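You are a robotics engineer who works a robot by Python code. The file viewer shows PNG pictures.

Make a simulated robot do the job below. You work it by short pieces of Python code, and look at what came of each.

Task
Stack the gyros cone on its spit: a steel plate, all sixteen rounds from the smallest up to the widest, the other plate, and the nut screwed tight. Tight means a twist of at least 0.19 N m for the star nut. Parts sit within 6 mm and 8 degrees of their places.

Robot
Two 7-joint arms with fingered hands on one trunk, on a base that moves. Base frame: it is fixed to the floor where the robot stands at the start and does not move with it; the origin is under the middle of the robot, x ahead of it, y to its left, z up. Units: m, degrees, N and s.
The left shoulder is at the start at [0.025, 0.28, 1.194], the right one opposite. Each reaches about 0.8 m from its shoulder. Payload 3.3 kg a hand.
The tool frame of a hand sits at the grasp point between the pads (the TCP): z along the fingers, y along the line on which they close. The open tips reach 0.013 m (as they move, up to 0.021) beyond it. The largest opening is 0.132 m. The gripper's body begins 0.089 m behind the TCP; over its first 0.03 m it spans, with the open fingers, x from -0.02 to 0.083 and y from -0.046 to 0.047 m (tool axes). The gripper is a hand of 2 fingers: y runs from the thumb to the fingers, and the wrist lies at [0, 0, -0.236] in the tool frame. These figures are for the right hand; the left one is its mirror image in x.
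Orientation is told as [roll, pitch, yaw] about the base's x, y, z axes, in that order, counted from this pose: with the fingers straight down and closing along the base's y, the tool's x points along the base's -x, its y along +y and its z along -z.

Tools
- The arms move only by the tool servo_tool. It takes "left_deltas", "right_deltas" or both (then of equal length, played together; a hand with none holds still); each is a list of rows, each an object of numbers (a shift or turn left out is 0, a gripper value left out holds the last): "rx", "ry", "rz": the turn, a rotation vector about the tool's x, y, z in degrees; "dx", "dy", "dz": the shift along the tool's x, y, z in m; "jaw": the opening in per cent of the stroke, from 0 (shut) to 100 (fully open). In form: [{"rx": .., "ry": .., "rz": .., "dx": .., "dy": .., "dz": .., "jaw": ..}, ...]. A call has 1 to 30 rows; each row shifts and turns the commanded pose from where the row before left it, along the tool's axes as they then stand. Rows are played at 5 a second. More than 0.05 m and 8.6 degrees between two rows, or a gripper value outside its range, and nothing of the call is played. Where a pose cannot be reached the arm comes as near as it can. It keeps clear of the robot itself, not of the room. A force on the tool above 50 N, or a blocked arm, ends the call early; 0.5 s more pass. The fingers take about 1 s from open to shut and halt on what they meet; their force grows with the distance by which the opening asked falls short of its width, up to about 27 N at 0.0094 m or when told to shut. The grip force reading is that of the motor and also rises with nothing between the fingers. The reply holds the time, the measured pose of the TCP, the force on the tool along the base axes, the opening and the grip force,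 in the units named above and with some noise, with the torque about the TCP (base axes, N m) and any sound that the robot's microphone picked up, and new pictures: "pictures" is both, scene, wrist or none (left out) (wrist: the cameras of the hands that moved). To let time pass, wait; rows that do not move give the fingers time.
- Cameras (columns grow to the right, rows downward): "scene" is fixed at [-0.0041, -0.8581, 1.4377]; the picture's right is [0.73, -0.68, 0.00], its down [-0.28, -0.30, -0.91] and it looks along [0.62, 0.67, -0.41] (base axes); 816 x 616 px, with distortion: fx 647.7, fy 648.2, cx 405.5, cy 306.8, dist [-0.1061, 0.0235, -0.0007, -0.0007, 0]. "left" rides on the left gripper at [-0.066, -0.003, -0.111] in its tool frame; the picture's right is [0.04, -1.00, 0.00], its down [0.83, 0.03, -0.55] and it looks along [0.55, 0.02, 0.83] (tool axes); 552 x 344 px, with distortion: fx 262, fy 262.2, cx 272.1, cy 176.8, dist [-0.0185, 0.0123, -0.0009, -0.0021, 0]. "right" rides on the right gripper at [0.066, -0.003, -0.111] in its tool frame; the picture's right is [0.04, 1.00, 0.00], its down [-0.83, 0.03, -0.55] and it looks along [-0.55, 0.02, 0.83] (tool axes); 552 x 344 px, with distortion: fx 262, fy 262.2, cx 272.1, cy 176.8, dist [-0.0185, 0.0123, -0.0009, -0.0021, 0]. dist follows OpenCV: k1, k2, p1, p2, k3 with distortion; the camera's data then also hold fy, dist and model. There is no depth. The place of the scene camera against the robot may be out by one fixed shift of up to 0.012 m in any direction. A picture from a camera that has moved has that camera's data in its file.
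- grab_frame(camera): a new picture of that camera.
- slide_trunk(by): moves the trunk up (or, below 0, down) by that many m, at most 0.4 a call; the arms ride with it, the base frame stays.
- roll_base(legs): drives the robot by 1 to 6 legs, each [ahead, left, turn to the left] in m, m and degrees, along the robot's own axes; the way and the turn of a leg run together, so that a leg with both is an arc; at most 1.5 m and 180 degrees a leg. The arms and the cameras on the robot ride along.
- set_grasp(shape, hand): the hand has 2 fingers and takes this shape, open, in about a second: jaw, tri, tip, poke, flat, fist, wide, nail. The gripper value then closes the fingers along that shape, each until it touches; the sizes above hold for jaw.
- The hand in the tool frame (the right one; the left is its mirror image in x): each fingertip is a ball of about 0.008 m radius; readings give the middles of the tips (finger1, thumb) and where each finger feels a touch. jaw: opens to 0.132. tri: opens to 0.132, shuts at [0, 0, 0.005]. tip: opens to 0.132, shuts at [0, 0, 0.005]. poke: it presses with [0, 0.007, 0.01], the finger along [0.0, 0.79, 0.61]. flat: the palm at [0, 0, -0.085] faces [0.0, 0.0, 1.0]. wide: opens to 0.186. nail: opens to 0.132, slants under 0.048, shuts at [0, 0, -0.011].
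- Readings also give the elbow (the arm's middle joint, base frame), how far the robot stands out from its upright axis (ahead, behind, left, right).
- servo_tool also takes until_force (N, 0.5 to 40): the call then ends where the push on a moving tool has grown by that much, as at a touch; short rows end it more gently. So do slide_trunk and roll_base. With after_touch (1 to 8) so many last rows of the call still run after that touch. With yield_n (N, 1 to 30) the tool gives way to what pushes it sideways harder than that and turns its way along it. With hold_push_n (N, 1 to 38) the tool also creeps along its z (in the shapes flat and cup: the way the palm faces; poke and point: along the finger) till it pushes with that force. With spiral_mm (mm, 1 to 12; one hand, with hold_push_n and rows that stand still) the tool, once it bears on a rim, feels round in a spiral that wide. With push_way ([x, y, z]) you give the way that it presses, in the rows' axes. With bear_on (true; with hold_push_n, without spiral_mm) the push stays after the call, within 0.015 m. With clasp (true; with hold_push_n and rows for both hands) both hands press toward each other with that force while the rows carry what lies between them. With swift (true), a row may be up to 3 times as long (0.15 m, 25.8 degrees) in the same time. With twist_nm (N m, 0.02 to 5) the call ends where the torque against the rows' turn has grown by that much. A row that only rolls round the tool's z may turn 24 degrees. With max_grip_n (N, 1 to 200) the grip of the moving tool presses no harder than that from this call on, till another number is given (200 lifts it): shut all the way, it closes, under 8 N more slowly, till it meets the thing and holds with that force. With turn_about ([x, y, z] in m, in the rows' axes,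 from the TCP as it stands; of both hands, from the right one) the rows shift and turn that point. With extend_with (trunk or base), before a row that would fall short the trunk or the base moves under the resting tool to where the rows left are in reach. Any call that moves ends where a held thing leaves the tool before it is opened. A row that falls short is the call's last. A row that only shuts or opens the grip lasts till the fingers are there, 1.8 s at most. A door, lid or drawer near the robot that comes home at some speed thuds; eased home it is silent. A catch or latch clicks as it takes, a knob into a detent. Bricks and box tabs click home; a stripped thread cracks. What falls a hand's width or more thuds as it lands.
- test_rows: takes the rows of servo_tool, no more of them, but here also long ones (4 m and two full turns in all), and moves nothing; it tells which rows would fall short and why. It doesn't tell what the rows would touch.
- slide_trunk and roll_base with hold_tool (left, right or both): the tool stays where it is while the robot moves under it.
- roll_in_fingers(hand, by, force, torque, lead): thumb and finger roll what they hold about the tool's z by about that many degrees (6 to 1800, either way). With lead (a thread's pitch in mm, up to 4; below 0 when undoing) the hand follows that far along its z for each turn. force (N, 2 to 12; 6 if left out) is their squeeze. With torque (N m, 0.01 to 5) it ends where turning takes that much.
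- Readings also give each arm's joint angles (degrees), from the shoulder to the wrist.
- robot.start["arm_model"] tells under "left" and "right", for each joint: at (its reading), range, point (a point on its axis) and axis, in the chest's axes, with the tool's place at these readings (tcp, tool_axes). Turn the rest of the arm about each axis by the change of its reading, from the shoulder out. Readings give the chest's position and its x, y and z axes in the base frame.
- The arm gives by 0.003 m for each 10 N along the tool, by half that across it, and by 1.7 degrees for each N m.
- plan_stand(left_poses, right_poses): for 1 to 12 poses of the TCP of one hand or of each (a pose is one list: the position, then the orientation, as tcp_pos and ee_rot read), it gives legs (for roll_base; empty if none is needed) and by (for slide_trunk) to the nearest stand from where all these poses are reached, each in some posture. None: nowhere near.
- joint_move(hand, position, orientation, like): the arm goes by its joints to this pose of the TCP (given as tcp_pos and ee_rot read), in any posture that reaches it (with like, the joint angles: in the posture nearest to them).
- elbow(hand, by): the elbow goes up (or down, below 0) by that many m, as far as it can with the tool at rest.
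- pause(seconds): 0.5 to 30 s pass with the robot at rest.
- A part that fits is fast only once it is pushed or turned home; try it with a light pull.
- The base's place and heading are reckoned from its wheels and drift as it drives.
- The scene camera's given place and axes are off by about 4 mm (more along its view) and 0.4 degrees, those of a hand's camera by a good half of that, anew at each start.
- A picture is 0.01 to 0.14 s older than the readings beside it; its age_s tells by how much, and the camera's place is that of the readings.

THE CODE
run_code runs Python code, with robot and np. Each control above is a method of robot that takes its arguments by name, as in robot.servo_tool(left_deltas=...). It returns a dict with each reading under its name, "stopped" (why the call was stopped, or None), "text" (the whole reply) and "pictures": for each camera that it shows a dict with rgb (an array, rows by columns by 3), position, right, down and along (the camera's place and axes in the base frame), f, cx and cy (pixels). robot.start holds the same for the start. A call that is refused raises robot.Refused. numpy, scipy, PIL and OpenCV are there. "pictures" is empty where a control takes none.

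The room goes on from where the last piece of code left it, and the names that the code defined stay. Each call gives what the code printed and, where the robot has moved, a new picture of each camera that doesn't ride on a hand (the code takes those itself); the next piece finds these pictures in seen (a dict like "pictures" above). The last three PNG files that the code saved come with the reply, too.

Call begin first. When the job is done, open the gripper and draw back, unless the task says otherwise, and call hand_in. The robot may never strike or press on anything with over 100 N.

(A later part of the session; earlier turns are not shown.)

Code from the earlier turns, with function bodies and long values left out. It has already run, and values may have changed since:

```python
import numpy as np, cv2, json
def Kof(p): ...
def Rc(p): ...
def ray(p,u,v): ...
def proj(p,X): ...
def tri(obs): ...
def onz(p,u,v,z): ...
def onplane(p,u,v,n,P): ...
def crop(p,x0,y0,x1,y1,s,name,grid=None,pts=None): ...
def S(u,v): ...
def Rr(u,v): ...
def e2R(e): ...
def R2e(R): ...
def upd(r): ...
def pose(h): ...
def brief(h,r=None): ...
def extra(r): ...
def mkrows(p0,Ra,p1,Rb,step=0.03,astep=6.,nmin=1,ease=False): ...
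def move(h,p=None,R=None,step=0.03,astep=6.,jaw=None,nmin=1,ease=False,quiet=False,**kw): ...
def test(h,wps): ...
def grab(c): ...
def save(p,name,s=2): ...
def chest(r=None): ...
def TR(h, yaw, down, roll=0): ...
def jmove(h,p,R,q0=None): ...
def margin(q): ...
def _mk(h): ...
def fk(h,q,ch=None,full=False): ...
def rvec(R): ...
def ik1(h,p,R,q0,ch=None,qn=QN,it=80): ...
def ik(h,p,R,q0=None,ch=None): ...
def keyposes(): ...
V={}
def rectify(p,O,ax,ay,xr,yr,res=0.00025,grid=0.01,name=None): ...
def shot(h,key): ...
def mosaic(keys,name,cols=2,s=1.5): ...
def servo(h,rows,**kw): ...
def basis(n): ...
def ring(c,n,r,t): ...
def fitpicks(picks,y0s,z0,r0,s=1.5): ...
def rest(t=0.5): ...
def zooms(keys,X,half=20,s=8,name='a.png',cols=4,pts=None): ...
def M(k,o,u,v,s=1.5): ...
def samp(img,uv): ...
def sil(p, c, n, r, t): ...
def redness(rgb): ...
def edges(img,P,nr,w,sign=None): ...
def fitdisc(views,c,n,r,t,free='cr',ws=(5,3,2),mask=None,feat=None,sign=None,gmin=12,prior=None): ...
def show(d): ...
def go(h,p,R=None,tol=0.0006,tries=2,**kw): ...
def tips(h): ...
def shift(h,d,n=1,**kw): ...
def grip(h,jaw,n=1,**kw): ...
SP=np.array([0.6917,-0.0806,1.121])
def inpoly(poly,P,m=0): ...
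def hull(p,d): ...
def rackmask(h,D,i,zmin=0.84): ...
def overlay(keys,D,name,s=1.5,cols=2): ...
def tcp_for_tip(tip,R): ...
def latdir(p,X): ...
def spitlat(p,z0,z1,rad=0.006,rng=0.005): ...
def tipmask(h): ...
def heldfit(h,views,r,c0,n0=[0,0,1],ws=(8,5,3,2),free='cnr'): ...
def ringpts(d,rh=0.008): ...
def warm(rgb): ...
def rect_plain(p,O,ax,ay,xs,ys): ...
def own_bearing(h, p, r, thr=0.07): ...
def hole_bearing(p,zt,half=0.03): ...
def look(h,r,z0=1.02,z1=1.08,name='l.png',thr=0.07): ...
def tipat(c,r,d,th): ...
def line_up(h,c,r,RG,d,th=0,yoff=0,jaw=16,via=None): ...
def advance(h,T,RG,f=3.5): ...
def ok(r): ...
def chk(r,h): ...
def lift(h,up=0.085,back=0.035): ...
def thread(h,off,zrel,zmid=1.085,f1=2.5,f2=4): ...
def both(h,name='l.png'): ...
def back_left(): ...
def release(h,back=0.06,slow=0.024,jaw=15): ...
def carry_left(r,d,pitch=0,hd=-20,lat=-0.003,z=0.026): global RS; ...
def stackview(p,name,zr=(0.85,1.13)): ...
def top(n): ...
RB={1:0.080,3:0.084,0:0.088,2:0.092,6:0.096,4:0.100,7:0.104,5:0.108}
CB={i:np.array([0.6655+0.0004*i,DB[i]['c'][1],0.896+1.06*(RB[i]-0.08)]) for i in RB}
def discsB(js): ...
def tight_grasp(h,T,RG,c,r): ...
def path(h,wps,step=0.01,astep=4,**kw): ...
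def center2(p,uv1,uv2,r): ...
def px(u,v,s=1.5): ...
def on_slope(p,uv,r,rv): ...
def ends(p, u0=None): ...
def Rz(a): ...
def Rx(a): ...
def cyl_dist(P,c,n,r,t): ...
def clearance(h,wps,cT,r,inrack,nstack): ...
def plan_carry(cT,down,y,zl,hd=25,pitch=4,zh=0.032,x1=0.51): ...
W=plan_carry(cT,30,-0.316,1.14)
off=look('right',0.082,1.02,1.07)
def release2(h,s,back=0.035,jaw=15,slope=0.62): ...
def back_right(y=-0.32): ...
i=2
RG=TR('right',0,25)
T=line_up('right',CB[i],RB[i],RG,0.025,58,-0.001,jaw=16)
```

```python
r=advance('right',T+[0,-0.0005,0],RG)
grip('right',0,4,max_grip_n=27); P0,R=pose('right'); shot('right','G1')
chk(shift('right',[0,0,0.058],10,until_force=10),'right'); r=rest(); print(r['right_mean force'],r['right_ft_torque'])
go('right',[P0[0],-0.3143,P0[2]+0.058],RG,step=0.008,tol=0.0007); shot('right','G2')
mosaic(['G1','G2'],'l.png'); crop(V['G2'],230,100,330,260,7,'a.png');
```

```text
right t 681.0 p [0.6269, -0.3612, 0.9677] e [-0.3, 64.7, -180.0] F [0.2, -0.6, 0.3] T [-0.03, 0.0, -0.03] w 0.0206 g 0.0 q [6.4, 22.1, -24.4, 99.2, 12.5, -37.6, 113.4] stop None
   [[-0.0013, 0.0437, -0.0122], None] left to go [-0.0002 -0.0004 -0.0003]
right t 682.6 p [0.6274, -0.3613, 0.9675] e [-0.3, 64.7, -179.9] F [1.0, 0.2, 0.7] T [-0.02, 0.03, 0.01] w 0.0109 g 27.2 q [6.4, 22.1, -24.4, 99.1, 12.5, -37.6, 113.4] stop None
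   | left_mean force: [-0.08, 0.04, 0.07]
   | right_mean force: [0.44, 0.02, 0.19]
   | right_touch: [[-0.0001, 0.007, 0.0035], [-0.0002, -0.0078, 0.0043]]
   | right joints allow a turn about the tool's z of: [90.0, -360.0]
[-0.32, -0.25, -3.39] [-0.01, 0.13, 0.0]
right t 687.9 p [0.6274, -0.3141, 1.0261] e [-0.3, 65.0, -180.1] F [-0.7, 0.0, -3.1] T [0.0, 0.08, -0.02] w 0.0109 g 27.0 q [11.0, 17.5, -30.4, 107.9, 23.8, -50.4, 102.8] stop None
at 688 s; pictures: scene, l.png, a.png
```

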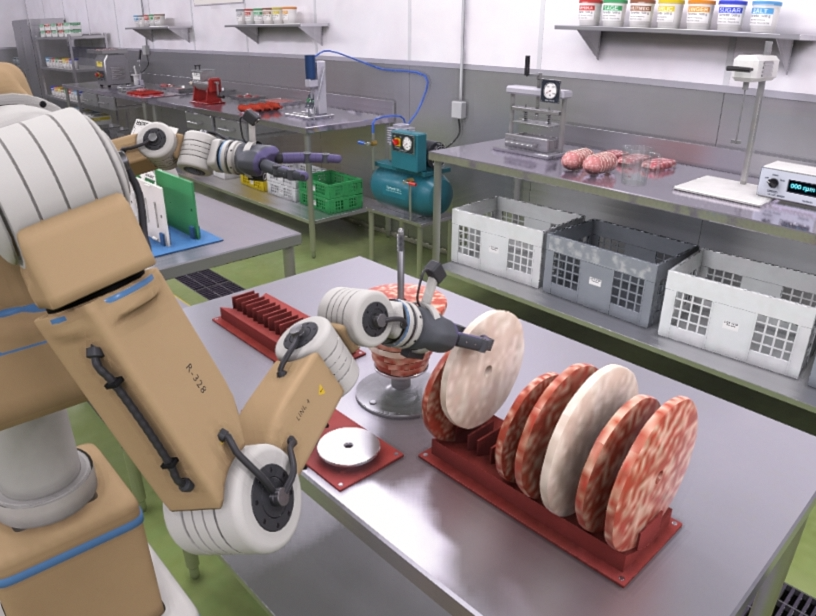

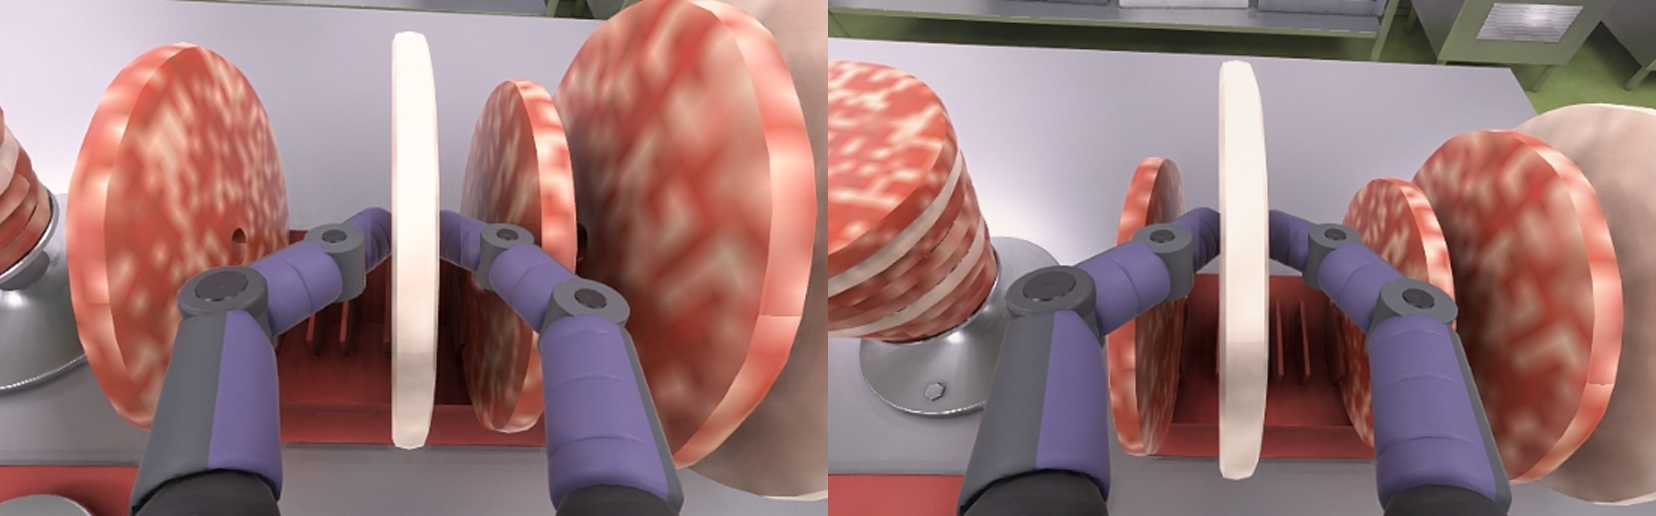

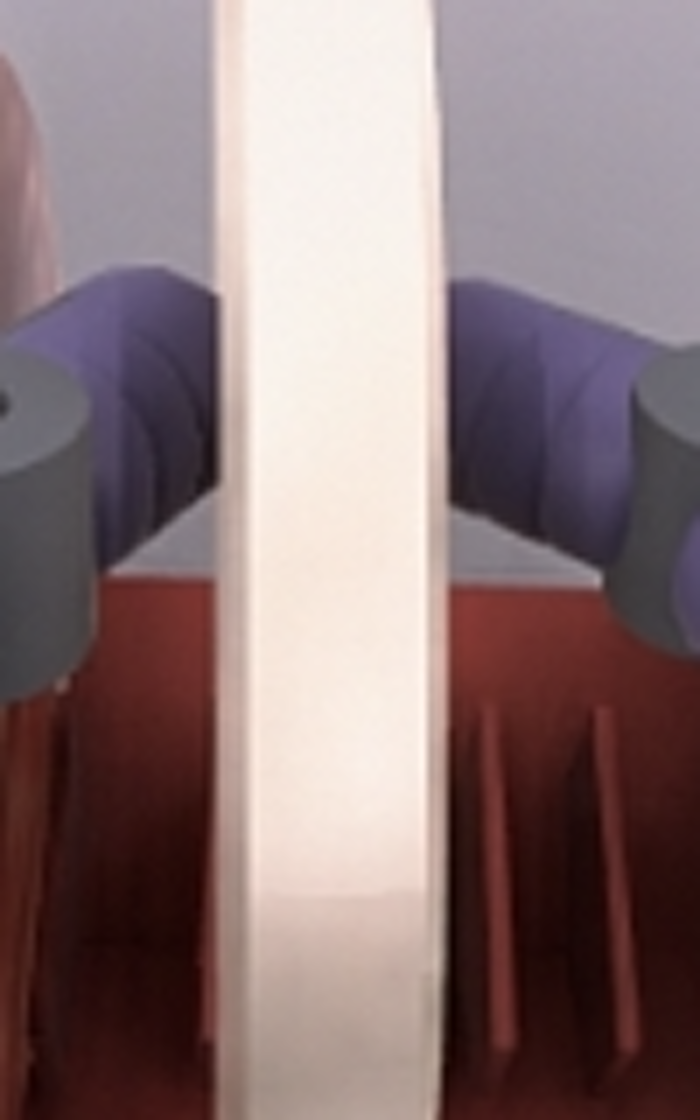

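```python
p=V['G2']
for uv in [(230+208/7,100+1040/7),(230+503/7,100+1048/7),(230+629/7,100+1048/7)]: print(onz(p,uv[0]-.5,uv[1]-.5,0.853))
c=center2(p,px(1237-828,61),px(1238-828,479),0.094); print(c, onz(p,*px(1238-828,479),c[2]))
```

```text
[ 0.6356 -0.3056  0.853 ]
[ 0.6358 -0.3511  0.853 ]
[ 0.6364 -0.3706  0.853 ]
[ 0.6569 -0.3158  0.9616] [ 0.5628 -0.3181  0.9616]
at 688 s; pictures: none, as the robot has not moved
```

```python
shift('right',[0.008,0.0005,0],2)
r=shift('right',[0,0,-0.058],20,until_force=3.5); r=rest(); brief('right'); print(r['right_mean force'],r.get('right_touch')); shot('right','G2')
save(V['G2'],'l.png',1.5)
```

```text
STOPPED stopped in row 9 (right hand): the force on the tool changed by as much as was asked; the commanded pose now lies on the row's line, as far along as the tool got
right t 691.4 p [0.6347, -0.3128, 1.0081] e [-0.3, 65.1, -180.0] F [-0.3, -0.4, -1.7] T [0.01, 0.03, 0.0] w 0.0109 g 27.0 q [11.4, 17.1, -30.7, 103.3, 22.4, -46.6, 104.9] stop None
[-0.46, 0.08, -1.76] [[0.0, 0.0074, 0.0033], [0.0, -0.0065, 0.0041]]
at 691 s; pictures: scene, l.png
```

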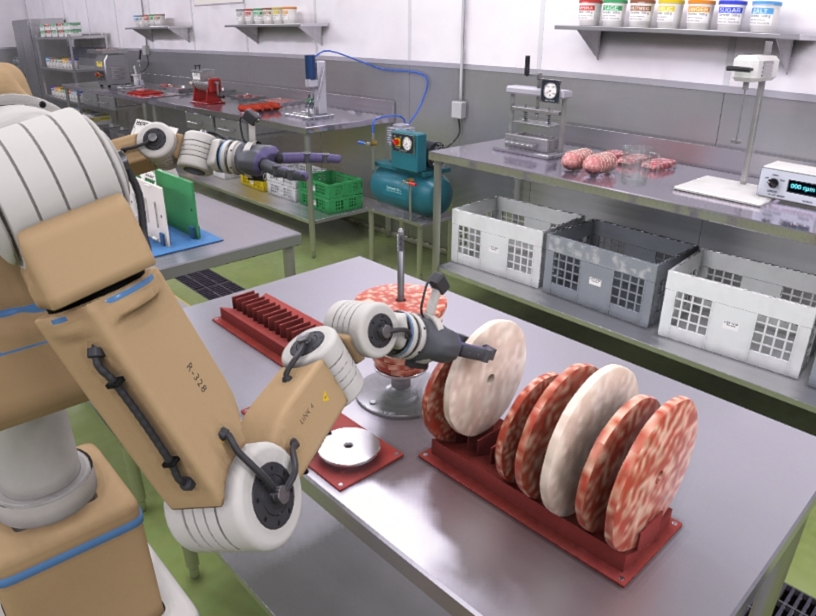

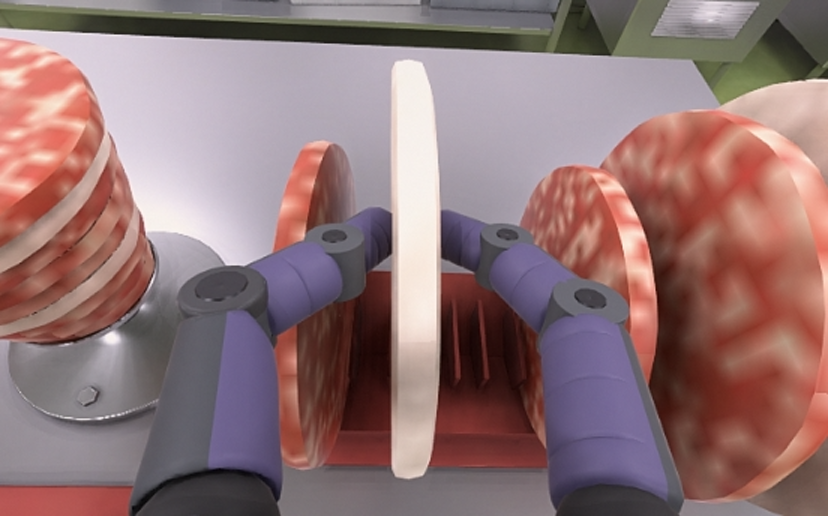

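```python
shift('right',[0,-0.002,0.002],2); brief('right')
r=shift('right',[0,0,-0.044],18,until_force=3.5); r=rest(); brief('right'); print(r['right_mean force'],r.get('right_touch')); shot('right','G2')
save(V['G2'],'l.png',1.5)
```

```text
right t 692.2 p [0.6346, -0.3148, 1.01] e [-0.3, 65.0, -179.9] F [-0.8, 0.2, -3.5] T [-0.01, 0.08, -0.02] w 0.0109 g 26.9 q [11.4, 17.4, -30.2, 103.7, 21.6, -46.9, 105.3] stop None
STOPPED stopped in row 16 (right hand): the force on the tool changed by as much as was asked; the commanded pose now lies on the row's line, as far along as the tool got
right t 696.4 p [0.6346, -0.3153, 0.9761] e [-0.3, 65.1, -179.9] F [-0.3, -0.6, -3.2] T [-0.01, 0.07, -0.03] w 0.0109 g 27.6 q [9.8, 16.2, -30.4, 97.8, 21.3, -40.0, 106.2] stop None
[0.12, -0.14, -3.48] [[-0.0005, 0.0064, 0.0039], [0.0001, -0.0065, 0.0046]]
at 696 s; pictures: scene, l.png
```

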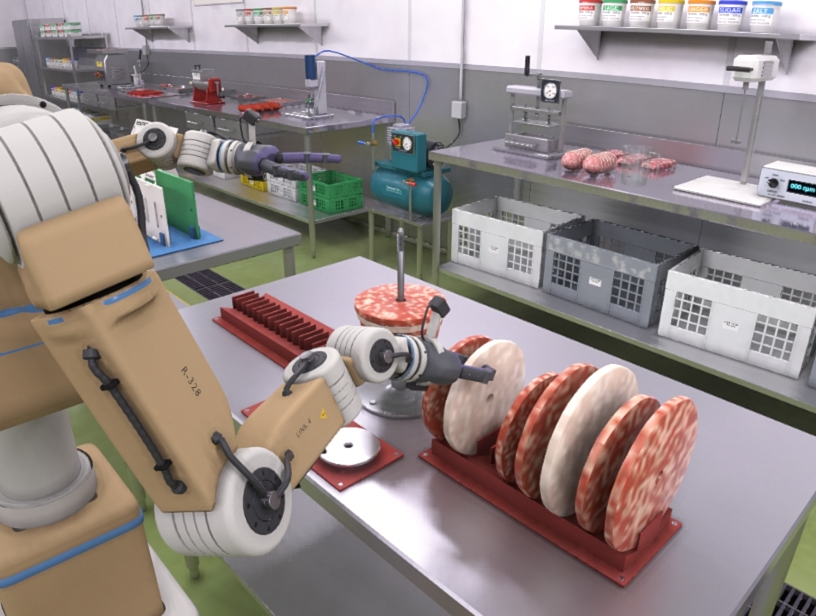

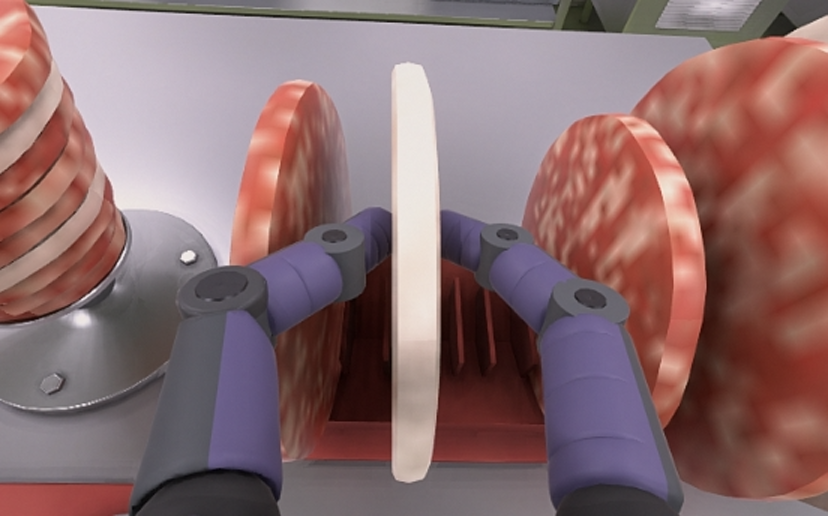

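```python
shift('right',[0,0,-0.002],2)
grip('right',15,3)
p,R=pose('right'); chk(move('right',p-R[:,2]*0.06,R,step=0.008),'right')
CB[2][1]=-0.3152
chk(move('right',[0.53,-0.38,0.96],TR('right',-5,12),quiet=True),'right')
i=3; RG=TR('right',-14,8); T=line_up('right',CB[i],RB[i],RG,0.019,0,0.0005,jaw=15.5)
overlay(['G'],discsB((2,3,4)),'a.png',2)
```

```text
right t 698.5 p [0.6356, -0.3151, 0.9747] e [-0.4, 65.2, 180.0] F [-1.1, -0.8, -0.4] T [0.02, 0.03, -0.02] w 0.0186 g 0.0 q [9.8, 16.1, -30.4, 97.3, 21.2, -39.5, 106.4] stop None
   | left_mean force: [0.22, 0.19, 0.05]
   | right_mean force: [0.41, -0.3, 0.54]
   | right_touch: [-, [-0.0036, -0.0421, -0.0219]]
   | right joints allow a turn about the tool's z of: [90.0, -360.0]
right t 700.6 p [0.58, -0.3154, 0.9998] e [-0.3, 65.0, 179.8] F [-0.8, 1.1, -0.5] T [0.03, -0.01, 0.01] w 0.0196 g 0.2 q [1.7, 17.9, -32.0, 112.9, 30.9, -45.5, 97.3] stop None
   | right joints allow a turn about the tool's z of: [90.0, -340.0]
right t 704.9 p [0.5633, -0.4059, 0.9056] e [1.2, 81.7, 167.1] F [0.1, 0.6, 0.3] T [-0.02, 0.01, 0.02] w 0.0216 g 0.0 q [-3.7, 11.6, -28.4, 78.3, 40.9, 1.9, 109.9] stop None
at 705 s; pictures: scene, a.png
```

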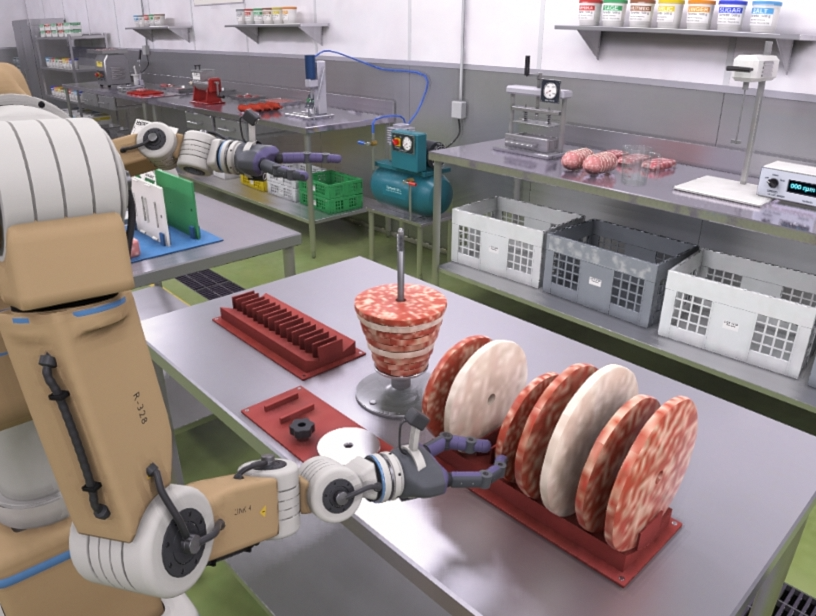

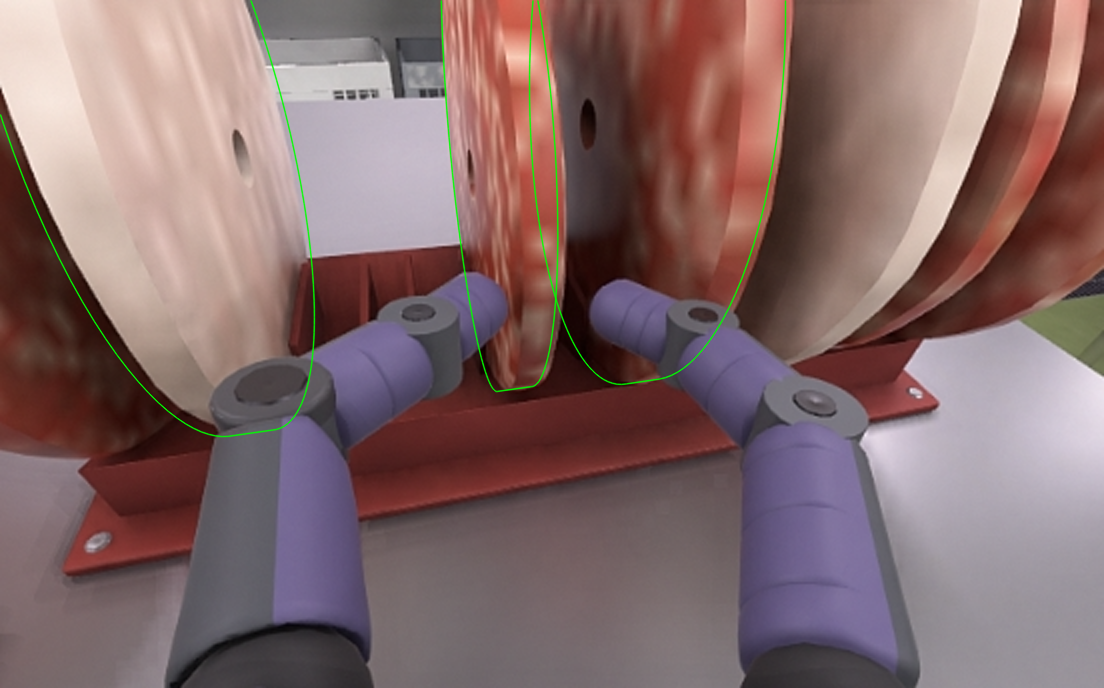

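```python
T=T+[0,-0.0008,0]
r=advance('right',T,RG,f=4)
grip('right',0,4,max_grip_n=27); t=tips('right').mean(0); dep=RB[3]-np.linalg.norm((t-CB[3])[[0,2]]); print('depth',dep)
assert dep>0.011
y=-0.4068
Ra=TR('right',-12,12);Rb=TR('right',-3,24);Rc_=TR('right',0,30)
r=path('right',[(tcp_for_tip([0.592,y,0.925],Ra),Ra),(tcp_for_tip([0.578,y,0.965],Rb),Rb),([0.565,y,1.005],Rc_)],step=0.005,astep=3,until_force=10); chk(r,'right')
r=rest(0.7); brief('right'); print(r['right_mean force']); shot('right','G1')
chk(move('right',[0.485,y,0.995],Rc_,step=0.01,ease=True),'right'); rest(1); shot('right','G2')
mosaic(['G1','G2'],'l.png')
```

```text
right t 708.2 p [0.5985, -0.4046, 0.8997] e [1.2, 81.9, 167.2] F [0.0, 0.7, -0.1] T [0.03, 0.0, -0.01] w 0.0216 g 0.1 q [3.1, 9.9, -28.5, 69.5, 39.5, 2.7, 112.3] stop None
   None left to go [-0.0011 -0.0009  0.0012]
right t 709.8 p [0.5988, -0.404, 0.9013] e [1.4, 81.9, 167.4] F [2.0, 0.8, 0.4] T [-0.01, -0.01, 0.05] w 0.0118 g 27.4 q [3.1, 10.0, -28.5, 69.6, 39.4, 2.7, 112.3] stop None
   | left_mean force: [-0.04, -0.13, 0.12]
   | right_mean force: [1.09, 0.15, 0.16]
   | right_touch: [[0.0, 0.0074, 0.0027], [0.0004, -0.0063, 0.0049]]
   | right joints allow a turn about the tool's z of: [90.0, -350.0]
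depth 0.01958667923191751
right t 715.7 p [0.565, -0.41, 1.003] e [-0.2, 60.3, 179.5] F [-0.5, 0.4, -3.9] T [-0.02, 0.16, 0.01] w 0.012 g 27.2 q [-2.9, 38.2, -18.4, 118.7, 2.4, -49.4, 130.3] stop None
[-0.18, 0.17, -3.14]
right t 718.4 p [0.485, -0.4066, 0.9951] e [-0.2, 59.8, -179.8] F [-0.2, 0.0, -3.1] T [-0.04, 0.1, 0.01] w 0.012 g 27.4 q [-20.8, 41.1, -18.4, 130.9, 17.8, -46.3, 119.8] stop None
   | right_touch: [[0.0006, 0.0083, 0.0026], [0.0008, -0.0062, 0.0043]]
   | right joints allow a turn about the tool's z of: [60.0, -290.0]
at 719 s; pictures: scene, l.png
```

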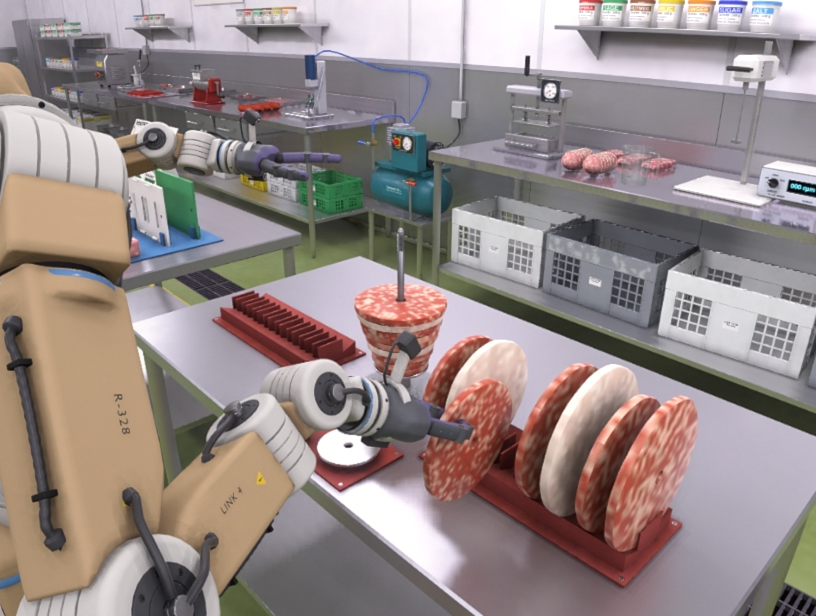

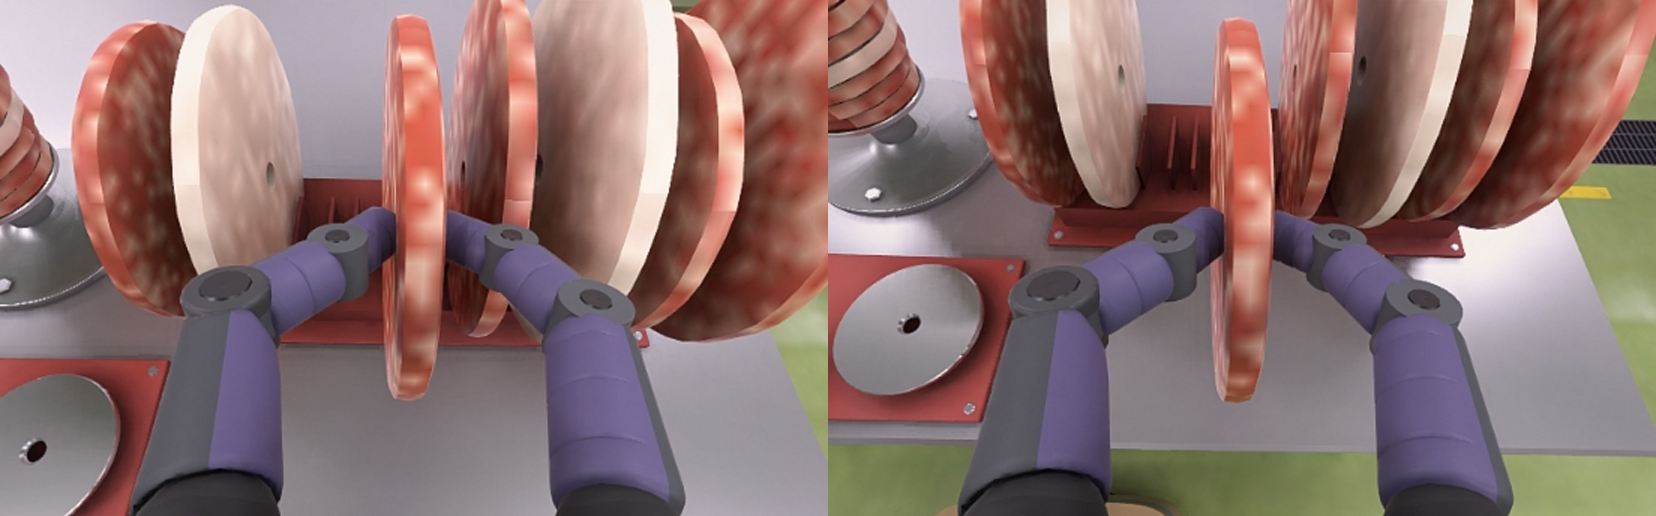

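```python
c=center2(V['G2'],px(1237-828,17),px(1237-828,402),0.086); p,R=pose('right'); cT=R.T@(c-p); cT[1]=0; print(c,cT,np.linalg.norm(cT-[0,0,.0045]))
W=plan_carry(cT,30,-0.40,1.17,pitch=9,zh=0.042); clearance('right',W,cT,0.086,[0,2,4,5,6,7],9)
test('right',W);
```

```text
[ 0.5281 -0.4069  0.943 ] [-0.0231  0.      0.0631] 0.06300358265267476
[ 0.52 -0.4   1.04] [ -7.  47. -22. 132.   9. -57. 134.] 0.0 0.0 round: B4 0.035 arm: B4 0.155 tors 0.039
[ 0.58 -0.4   1.17] [  41.   63.  -41.  134.  -42.  -62. -163.] 0.0 0.0 round: B4 0.039 arm: B4 0.166 tors 0.046
[ 0.582 -0.376  1.17 ] [ 39.  58. -41. 134. -33. -70. 163.] 0.0 0.0 round: B4 0.041 arm: B5 0.202 tors 0.042
[ 0.585 -0.353  1.17 ] [ 22.  40. -44. 133.  44. -66.  56.] 0.0 0.0 round: B4 0.047 arm: B2 0.203 tors 0.032
[ 0.587 -0.329  1.17 ] [ 18.  38. -47. 131.  45. -52.  33.] 0.0 0.0 round: B4 0.071 arm: B2 0.190 tors 0.018
[ 0.59  -0.305  1.17 ] [ 18.  41. -51. 126.  40. -36.  22.] 0.0 0.0 round: B4 0.117 arm: B2 0.174 tors 0.000
[ 0.6   -0.126  1.17 ] [ 27.  20. -63. 106.  36. -20.  19.] 0.0 0.0 round: spit 0.057 arm: stack 0.152 tors 0.004
[ 0.625 -0.086  1.163] [ 31.  12. -64.  95.  36. -18.  21.] 0.0 0.0 round: spit 0.046 arm: spit 0.118 tors 0.004
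right hand would fall short: row 2, 4 (row 2: joint 5, 7 at its end (1 is at the shoulder); short by 0.013 m and 0.0 degrees; another posture of the arm reaches the last pose; with extend_with the robot looks for a place from which the rows are in reach)
right fingertips at the last pose, as now bent (base frame): [[0.626, -0.085, 1.177], [0.63, -0.083, 1.154]]
at 719 s; pictures: scene
```

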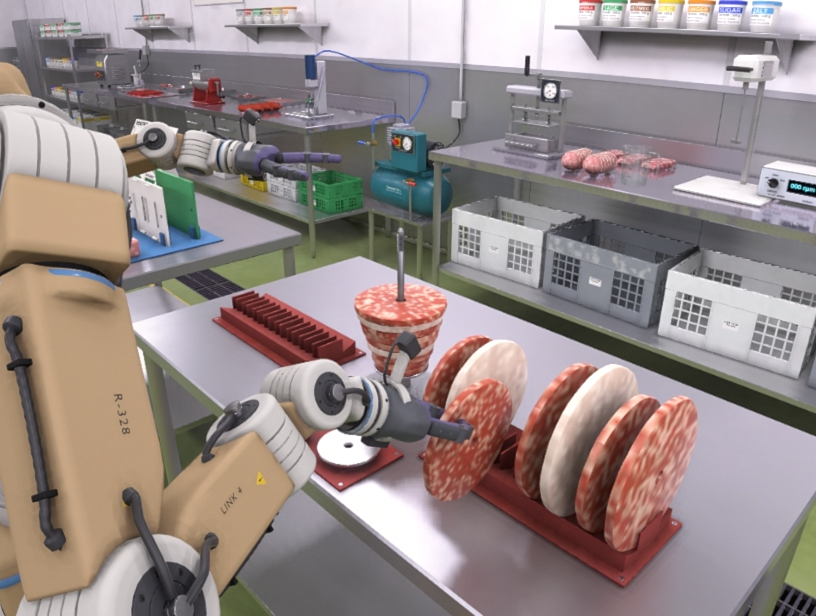

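```python
def plan_carry(cT,w0,p1,dn,p2,hd=25,pitch=4,zh=0.032,yaw=None):
    w=list(w0); Rl=TR('right',0,dn); p1=np.array(p1,float); p2=np.array(p2,float); w.append((p1,Rl))
    Rf=TR('right',hd,-pitch,-90); pf=SP+[0,0,zh]-(Rf@cT)*[1,1,0]; yaw=dn+10 if yaw is None else yaw
    for s in (0.25,0.5,0.75,1):
        q=p1+(p2-p1)*s; q[2]=p1[2]+(p2[2]-p1[2])*min(1,s*1.5); w.append((q,Rz(yaw*s)@Rx(-90*s)@Rl))
    w.append((np.r_[pf[:2]+[-0.02,-0.045],max(1.17,pf[2]+0.012)],Rf)); w.append((pf,Rf)); return w
r=upd(robot.elbow(hand='right',by=-0.03)); brief('right'); extra(r)
W=plan_carry(cT,[([0.54,-0.39,1.04],TR('right',0,27))],[0.595,-0.375,1.115],21,[0.61,-0.29,1.18],pitch=9,zh=0.042); clearance('right',W,cT,0.086,[0,2,4,5,6,7],9)
test('right',W);
```

```text
right t 720.5 p [0.4849, -0.4065, 0.9948] e [-0.2, 59.7, -179.9] F [0.2, -0.6, -3.1] T [-0.02, 0.1, -0.01] w 0.012 g 26.9 q [-24.1, 26.7, -4.0, 130.9, 1.6, -46.0, 115.8] stop None
   | right_touch: [[0.0001, 0.0082, 0.0035], [-0.0005, -0.0063, 0.0037]]
[ 0.54 -0.39  1.04] [-10.  24.  -8. 128.   1. -54. 115.] 0.0 0.0 round: B4 0.038 arm: B4 0.141 tors 0.042
[ 0.595 -0.375  1.115] [  6.  23. -10. 126.  -1. -60. 116.] 0.0 0.0 round: B2 0.046 arm: B4 0.144 tors 0.046
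[ 0.599 -0.354  1.139] [  8.  13. -14. 128.  17. -64.  69.] 0.0 0.0 round: B4 0.043 arm: B4 0.162 tors 0.043
[ 0.602 -0.332  1.164] [  9.   6. -16. 128.  25. -60.  33.] 0.0 0.0 round: B4 0.043 arm: B2 0.178 tors 0.033
[ 0.606 -0.311  1.18 ] [  8.  11. -19. 128.  20. -51.  20.] 0.0 0.0 round: B4 0.078 arm: B2 0.186 tors 0.018
[ 0.61 -0.29  1.18] [  7.  18. -22. 123.  13. -36.  12.] 0.0 0.0 round: B4 0.132 arm: B2 0.171 tors 0.000
[ 0.605 -0.131  1.175] [ 12.   6. -35. 108.  11. -16.   7.] 0.0 0.0 round: spit 0.061 arm: stack 0.154 tors 0.004
[ 0.625 -0.086  1.163] [ 15.  -2. -37.  97.  13. -12.   4.] 0.0 0.0 round: spit 0.046 arm: spit 0.118 tors 0.004
every row is in reach
right fingertips at the last pose, as now bent (base frame): [[0.626, -0.085, 1.177], [0.63, -0.083, 1.154]]
at 720 s; pictures: scene
```

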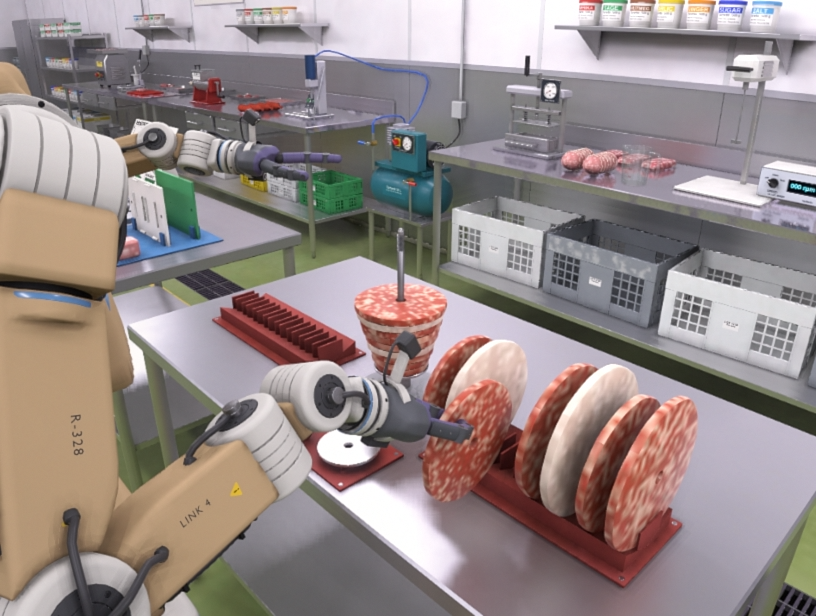

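```python
def do_carry(W,n0):
    chk(path('right',W[:n0],step=0.015,astep=4),'right'); brief('right')
    chk(path('right',W[n0:n0+4],step=0.02,astep=5),'right'); brief('right'); shot('right','G3')
    chk(move('right',*W[n0+4],step=0.02,ease=True,quiet=True),'right')
    chk(move('right',*W[n0+5],step=0.012,ease=True),'right')
do_carry(W,2)
off=look('right',0.086,1.02,1.07)
```

```text
right t 723.3 p [0.5929, -0.3747, 1.1173] e [-0.2, 69.1, 179.3] F [-0.3, 0.3, -3.6] T [-0.01, 0.18, 0.05] w 0.012 g 26.9 q [4.5, 20.2, -8.7, 127.8, 0.0, -61.3, 112.2] stop None
right t 727.7 p [0.6115, -0.2909, 1.1796] e [90.1, -0.3, -79.6] F [0.7, 0.1, -3.7] T [0.06, 0.19, -0.03] w 0.0121 g 26.8 q [17.8, 34.9, -44.7, 123.3, 33.3, -37.1, 19.9] stop None
right t 733.1 p [0.6254, -0.086, 1.163] e [98.9, -0.1, -64.9] F [0.8, 0.4, -2.8] T [0.01, 0.19, -0.01] w 0.0113 g 26.9 q [25.4, 8.9, -56.3, 97.0, 30.2, -15.9, 15.1] stop None
   | right_touch: [[0.0, 0.0087, 0.0032], [-0.0005, -0.0057, 0.0052]]
   | right joints allow a turn about the tool's z of: [130.0, -230.0]
own: spit -0.4 round 1.8 [5.5 1.8] [False, True] r 87.7 | obs: spit -0.4 hole -0.8 z 1.1634 sc 0.53 | off mm [-1.5  2.2]
at 734 s; pictures: scene, l.png
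```

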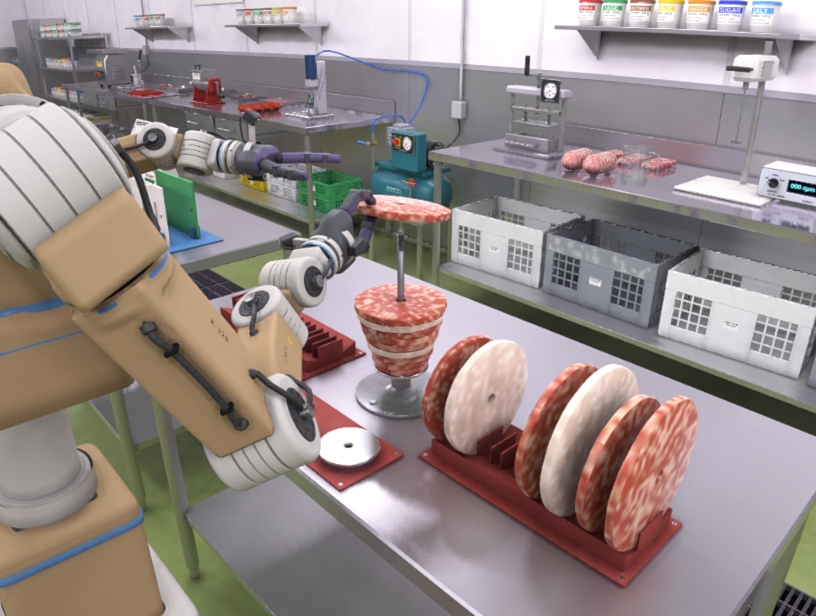

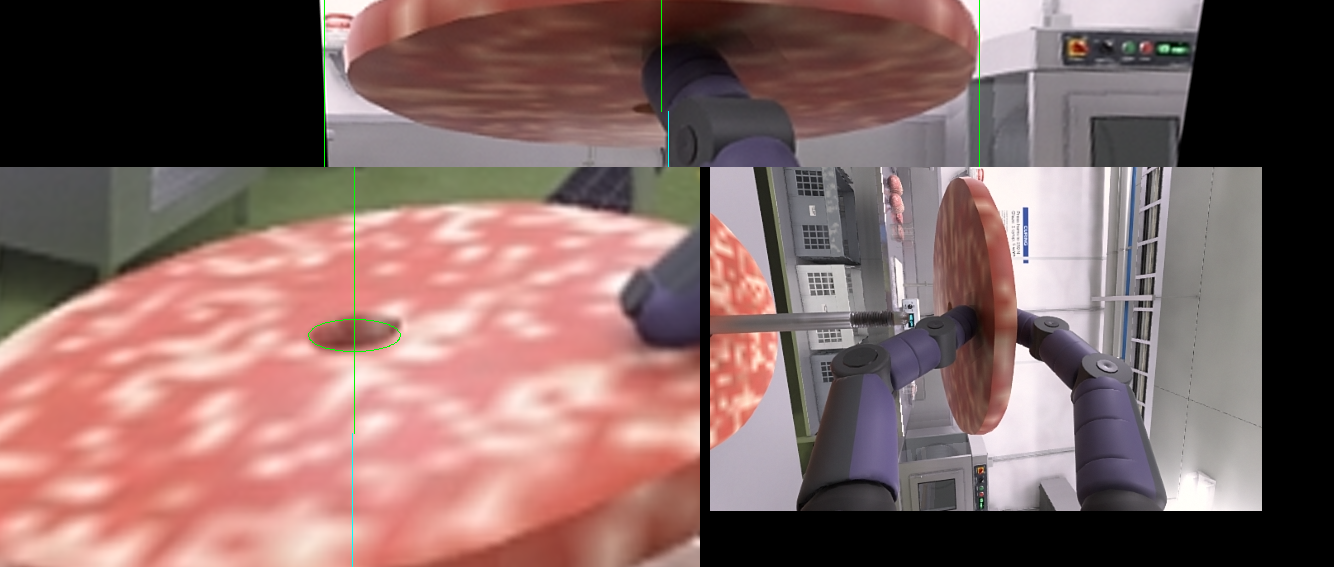

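```python
def tiltfit(h,r,n0,name='a.png',feat=None):
    p,R=pose(h); n0=np.array(n0,float); n0/=np.linalg.norm(n0); t=p+R[:,2]*0.0045
    c0=SP*[1,1,0]; c0[2]=t[2]-((c0-t)[:2]@n0[:2])/n0[2]
    f=feat or (lambda rgb:(warm(rgb)*100)[...,None])
    pr=lambda c,n,rr,tt: np.r_[(c-c0)[:2]*300,((c-t)@n/np.linalg.norm(n))*1000]
    d=fitdisc([V['H1']],c0,n0,r,0.0125,'cn',ws=(10,6,3,2),mask=tipmask(h),feat=f,sign=-1,gmin=3,prior=pr); show(d)
    print('tilt deg x,y',np.degrees(np.arcsin(d['n'][:2])).round(1))
    overlay(['H1','H2'],[d],name,1.3); return d
d=tiltfit('right',0.085,[0.15,0,1])
```

```text
c [ 0.6949 -0.0801  1.1573] n [0.1648 0.0062 0.9863] r 0.0850 t 0.0125 med 0.26 N 104
tilt deg x,y [9.5 0.4]
at 734 s; pictures: a.png
```

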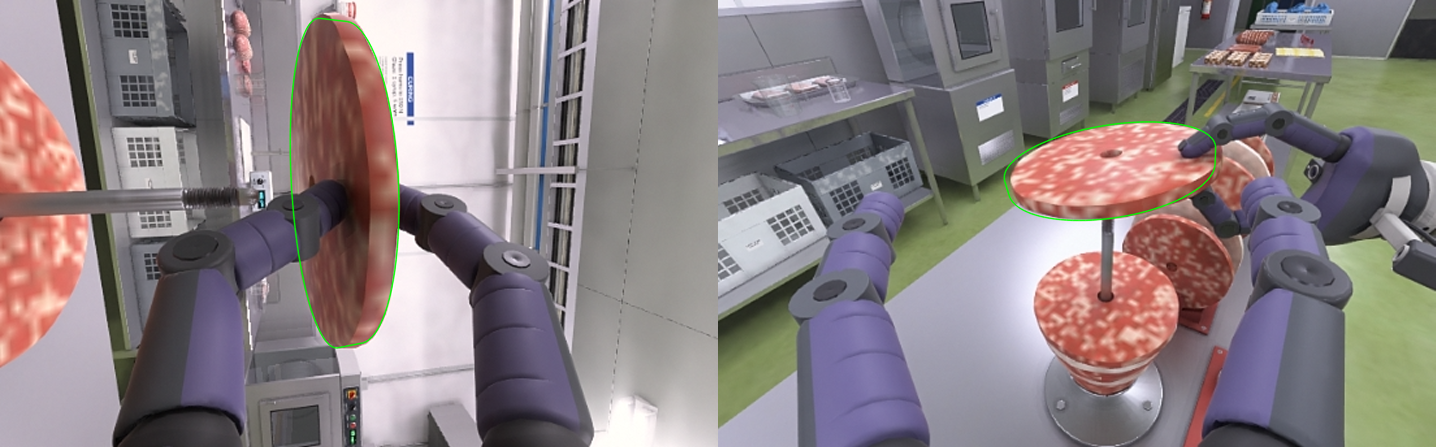

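```python
shift('right',-off+[0.001,0,-0.012],4); off=look('right',0.086,1.02,1.07,name='a.png')
off=off+[-0.0011,0,0]
if np.linalg.norm(off)<0.003 and thread('right',off,top(9)+0.050,f1=3):
    release2('right',0.020)
    both('right')
```

```text
own: spit -1.5 round 0.1 [1.5 0.1] [False, True] r 86.6 | obs: spit -0.4 hole 0.6 z 1.1534 sc 0.59 | off mm [0.4 1.6]
STOPPED stopped in row 16 (right hand): the force on the tool changed by as much as was asked; the commanded pose now lies on the row's line, as far along as the tool got
right t 740.1 p [0.6288, -0.0878, 1.0905] e [99.1, 0.2, -64.9] F [-2.5, 0.5, -3.8] T [-0.06, 0.27, 0.03] w 0.0112 g 27.5 q [22.6, 7.2, -57.8, 82.2, 31.4, -1.3, 20.2] stop stopped in row 16 (right hand): the force on the tool changed by as much as was asked; the commanded pose now lies on the row's line, as far along as the tool got
   | right_touch: [[0.0001, 0.0066, 0.0032], [-0.0004, -0.0084, 0.0044]]
   | right joints allow a turn about the tool's z of: [120.0, -240.0]
   | stopped in row 16 (right hand): the force on the tool changed by as much as was asked; the commanded pose now lies on the row's line, as far along as the tool got
at 740 s; pictures: scene, a.png
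```

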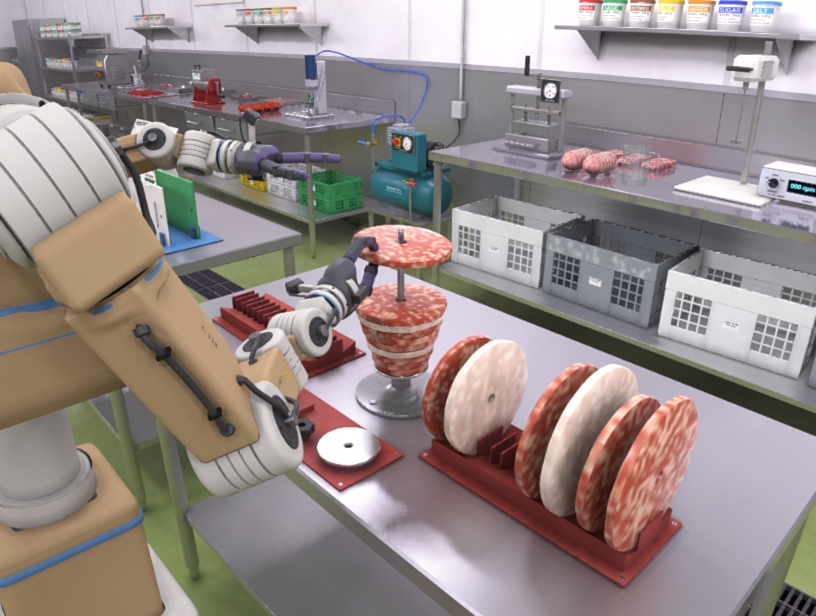

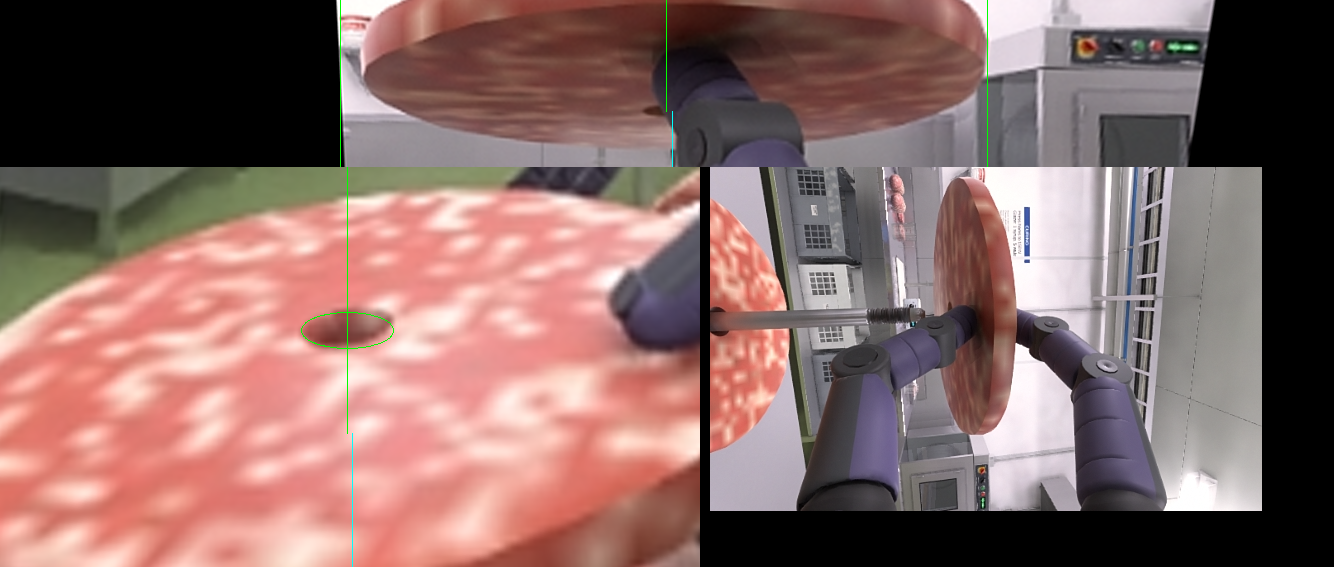

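```python
r=rest(1); brief('right'); print(r['right_mean force'])
both('right'); V['sc']=grab('scene'); crop(V['sc'],320,200,480,340,6,'a.png');
```

```text
right t 741.1 p [0.6288, -0.088, 1.0907] e [99.1, 0.2, -64.9] F [-4.4, -0.6, -3.1] T [-0.02, 0.2, 0.0] w 0.0112 g 26.8 q [22.7, 7.2, -57.8, 82.3, 31.3, -1.4, 20.3] stop None
[-3.28, 0.0, -3.94]
at 742 s; pictures: scene, l.png, a.png
```

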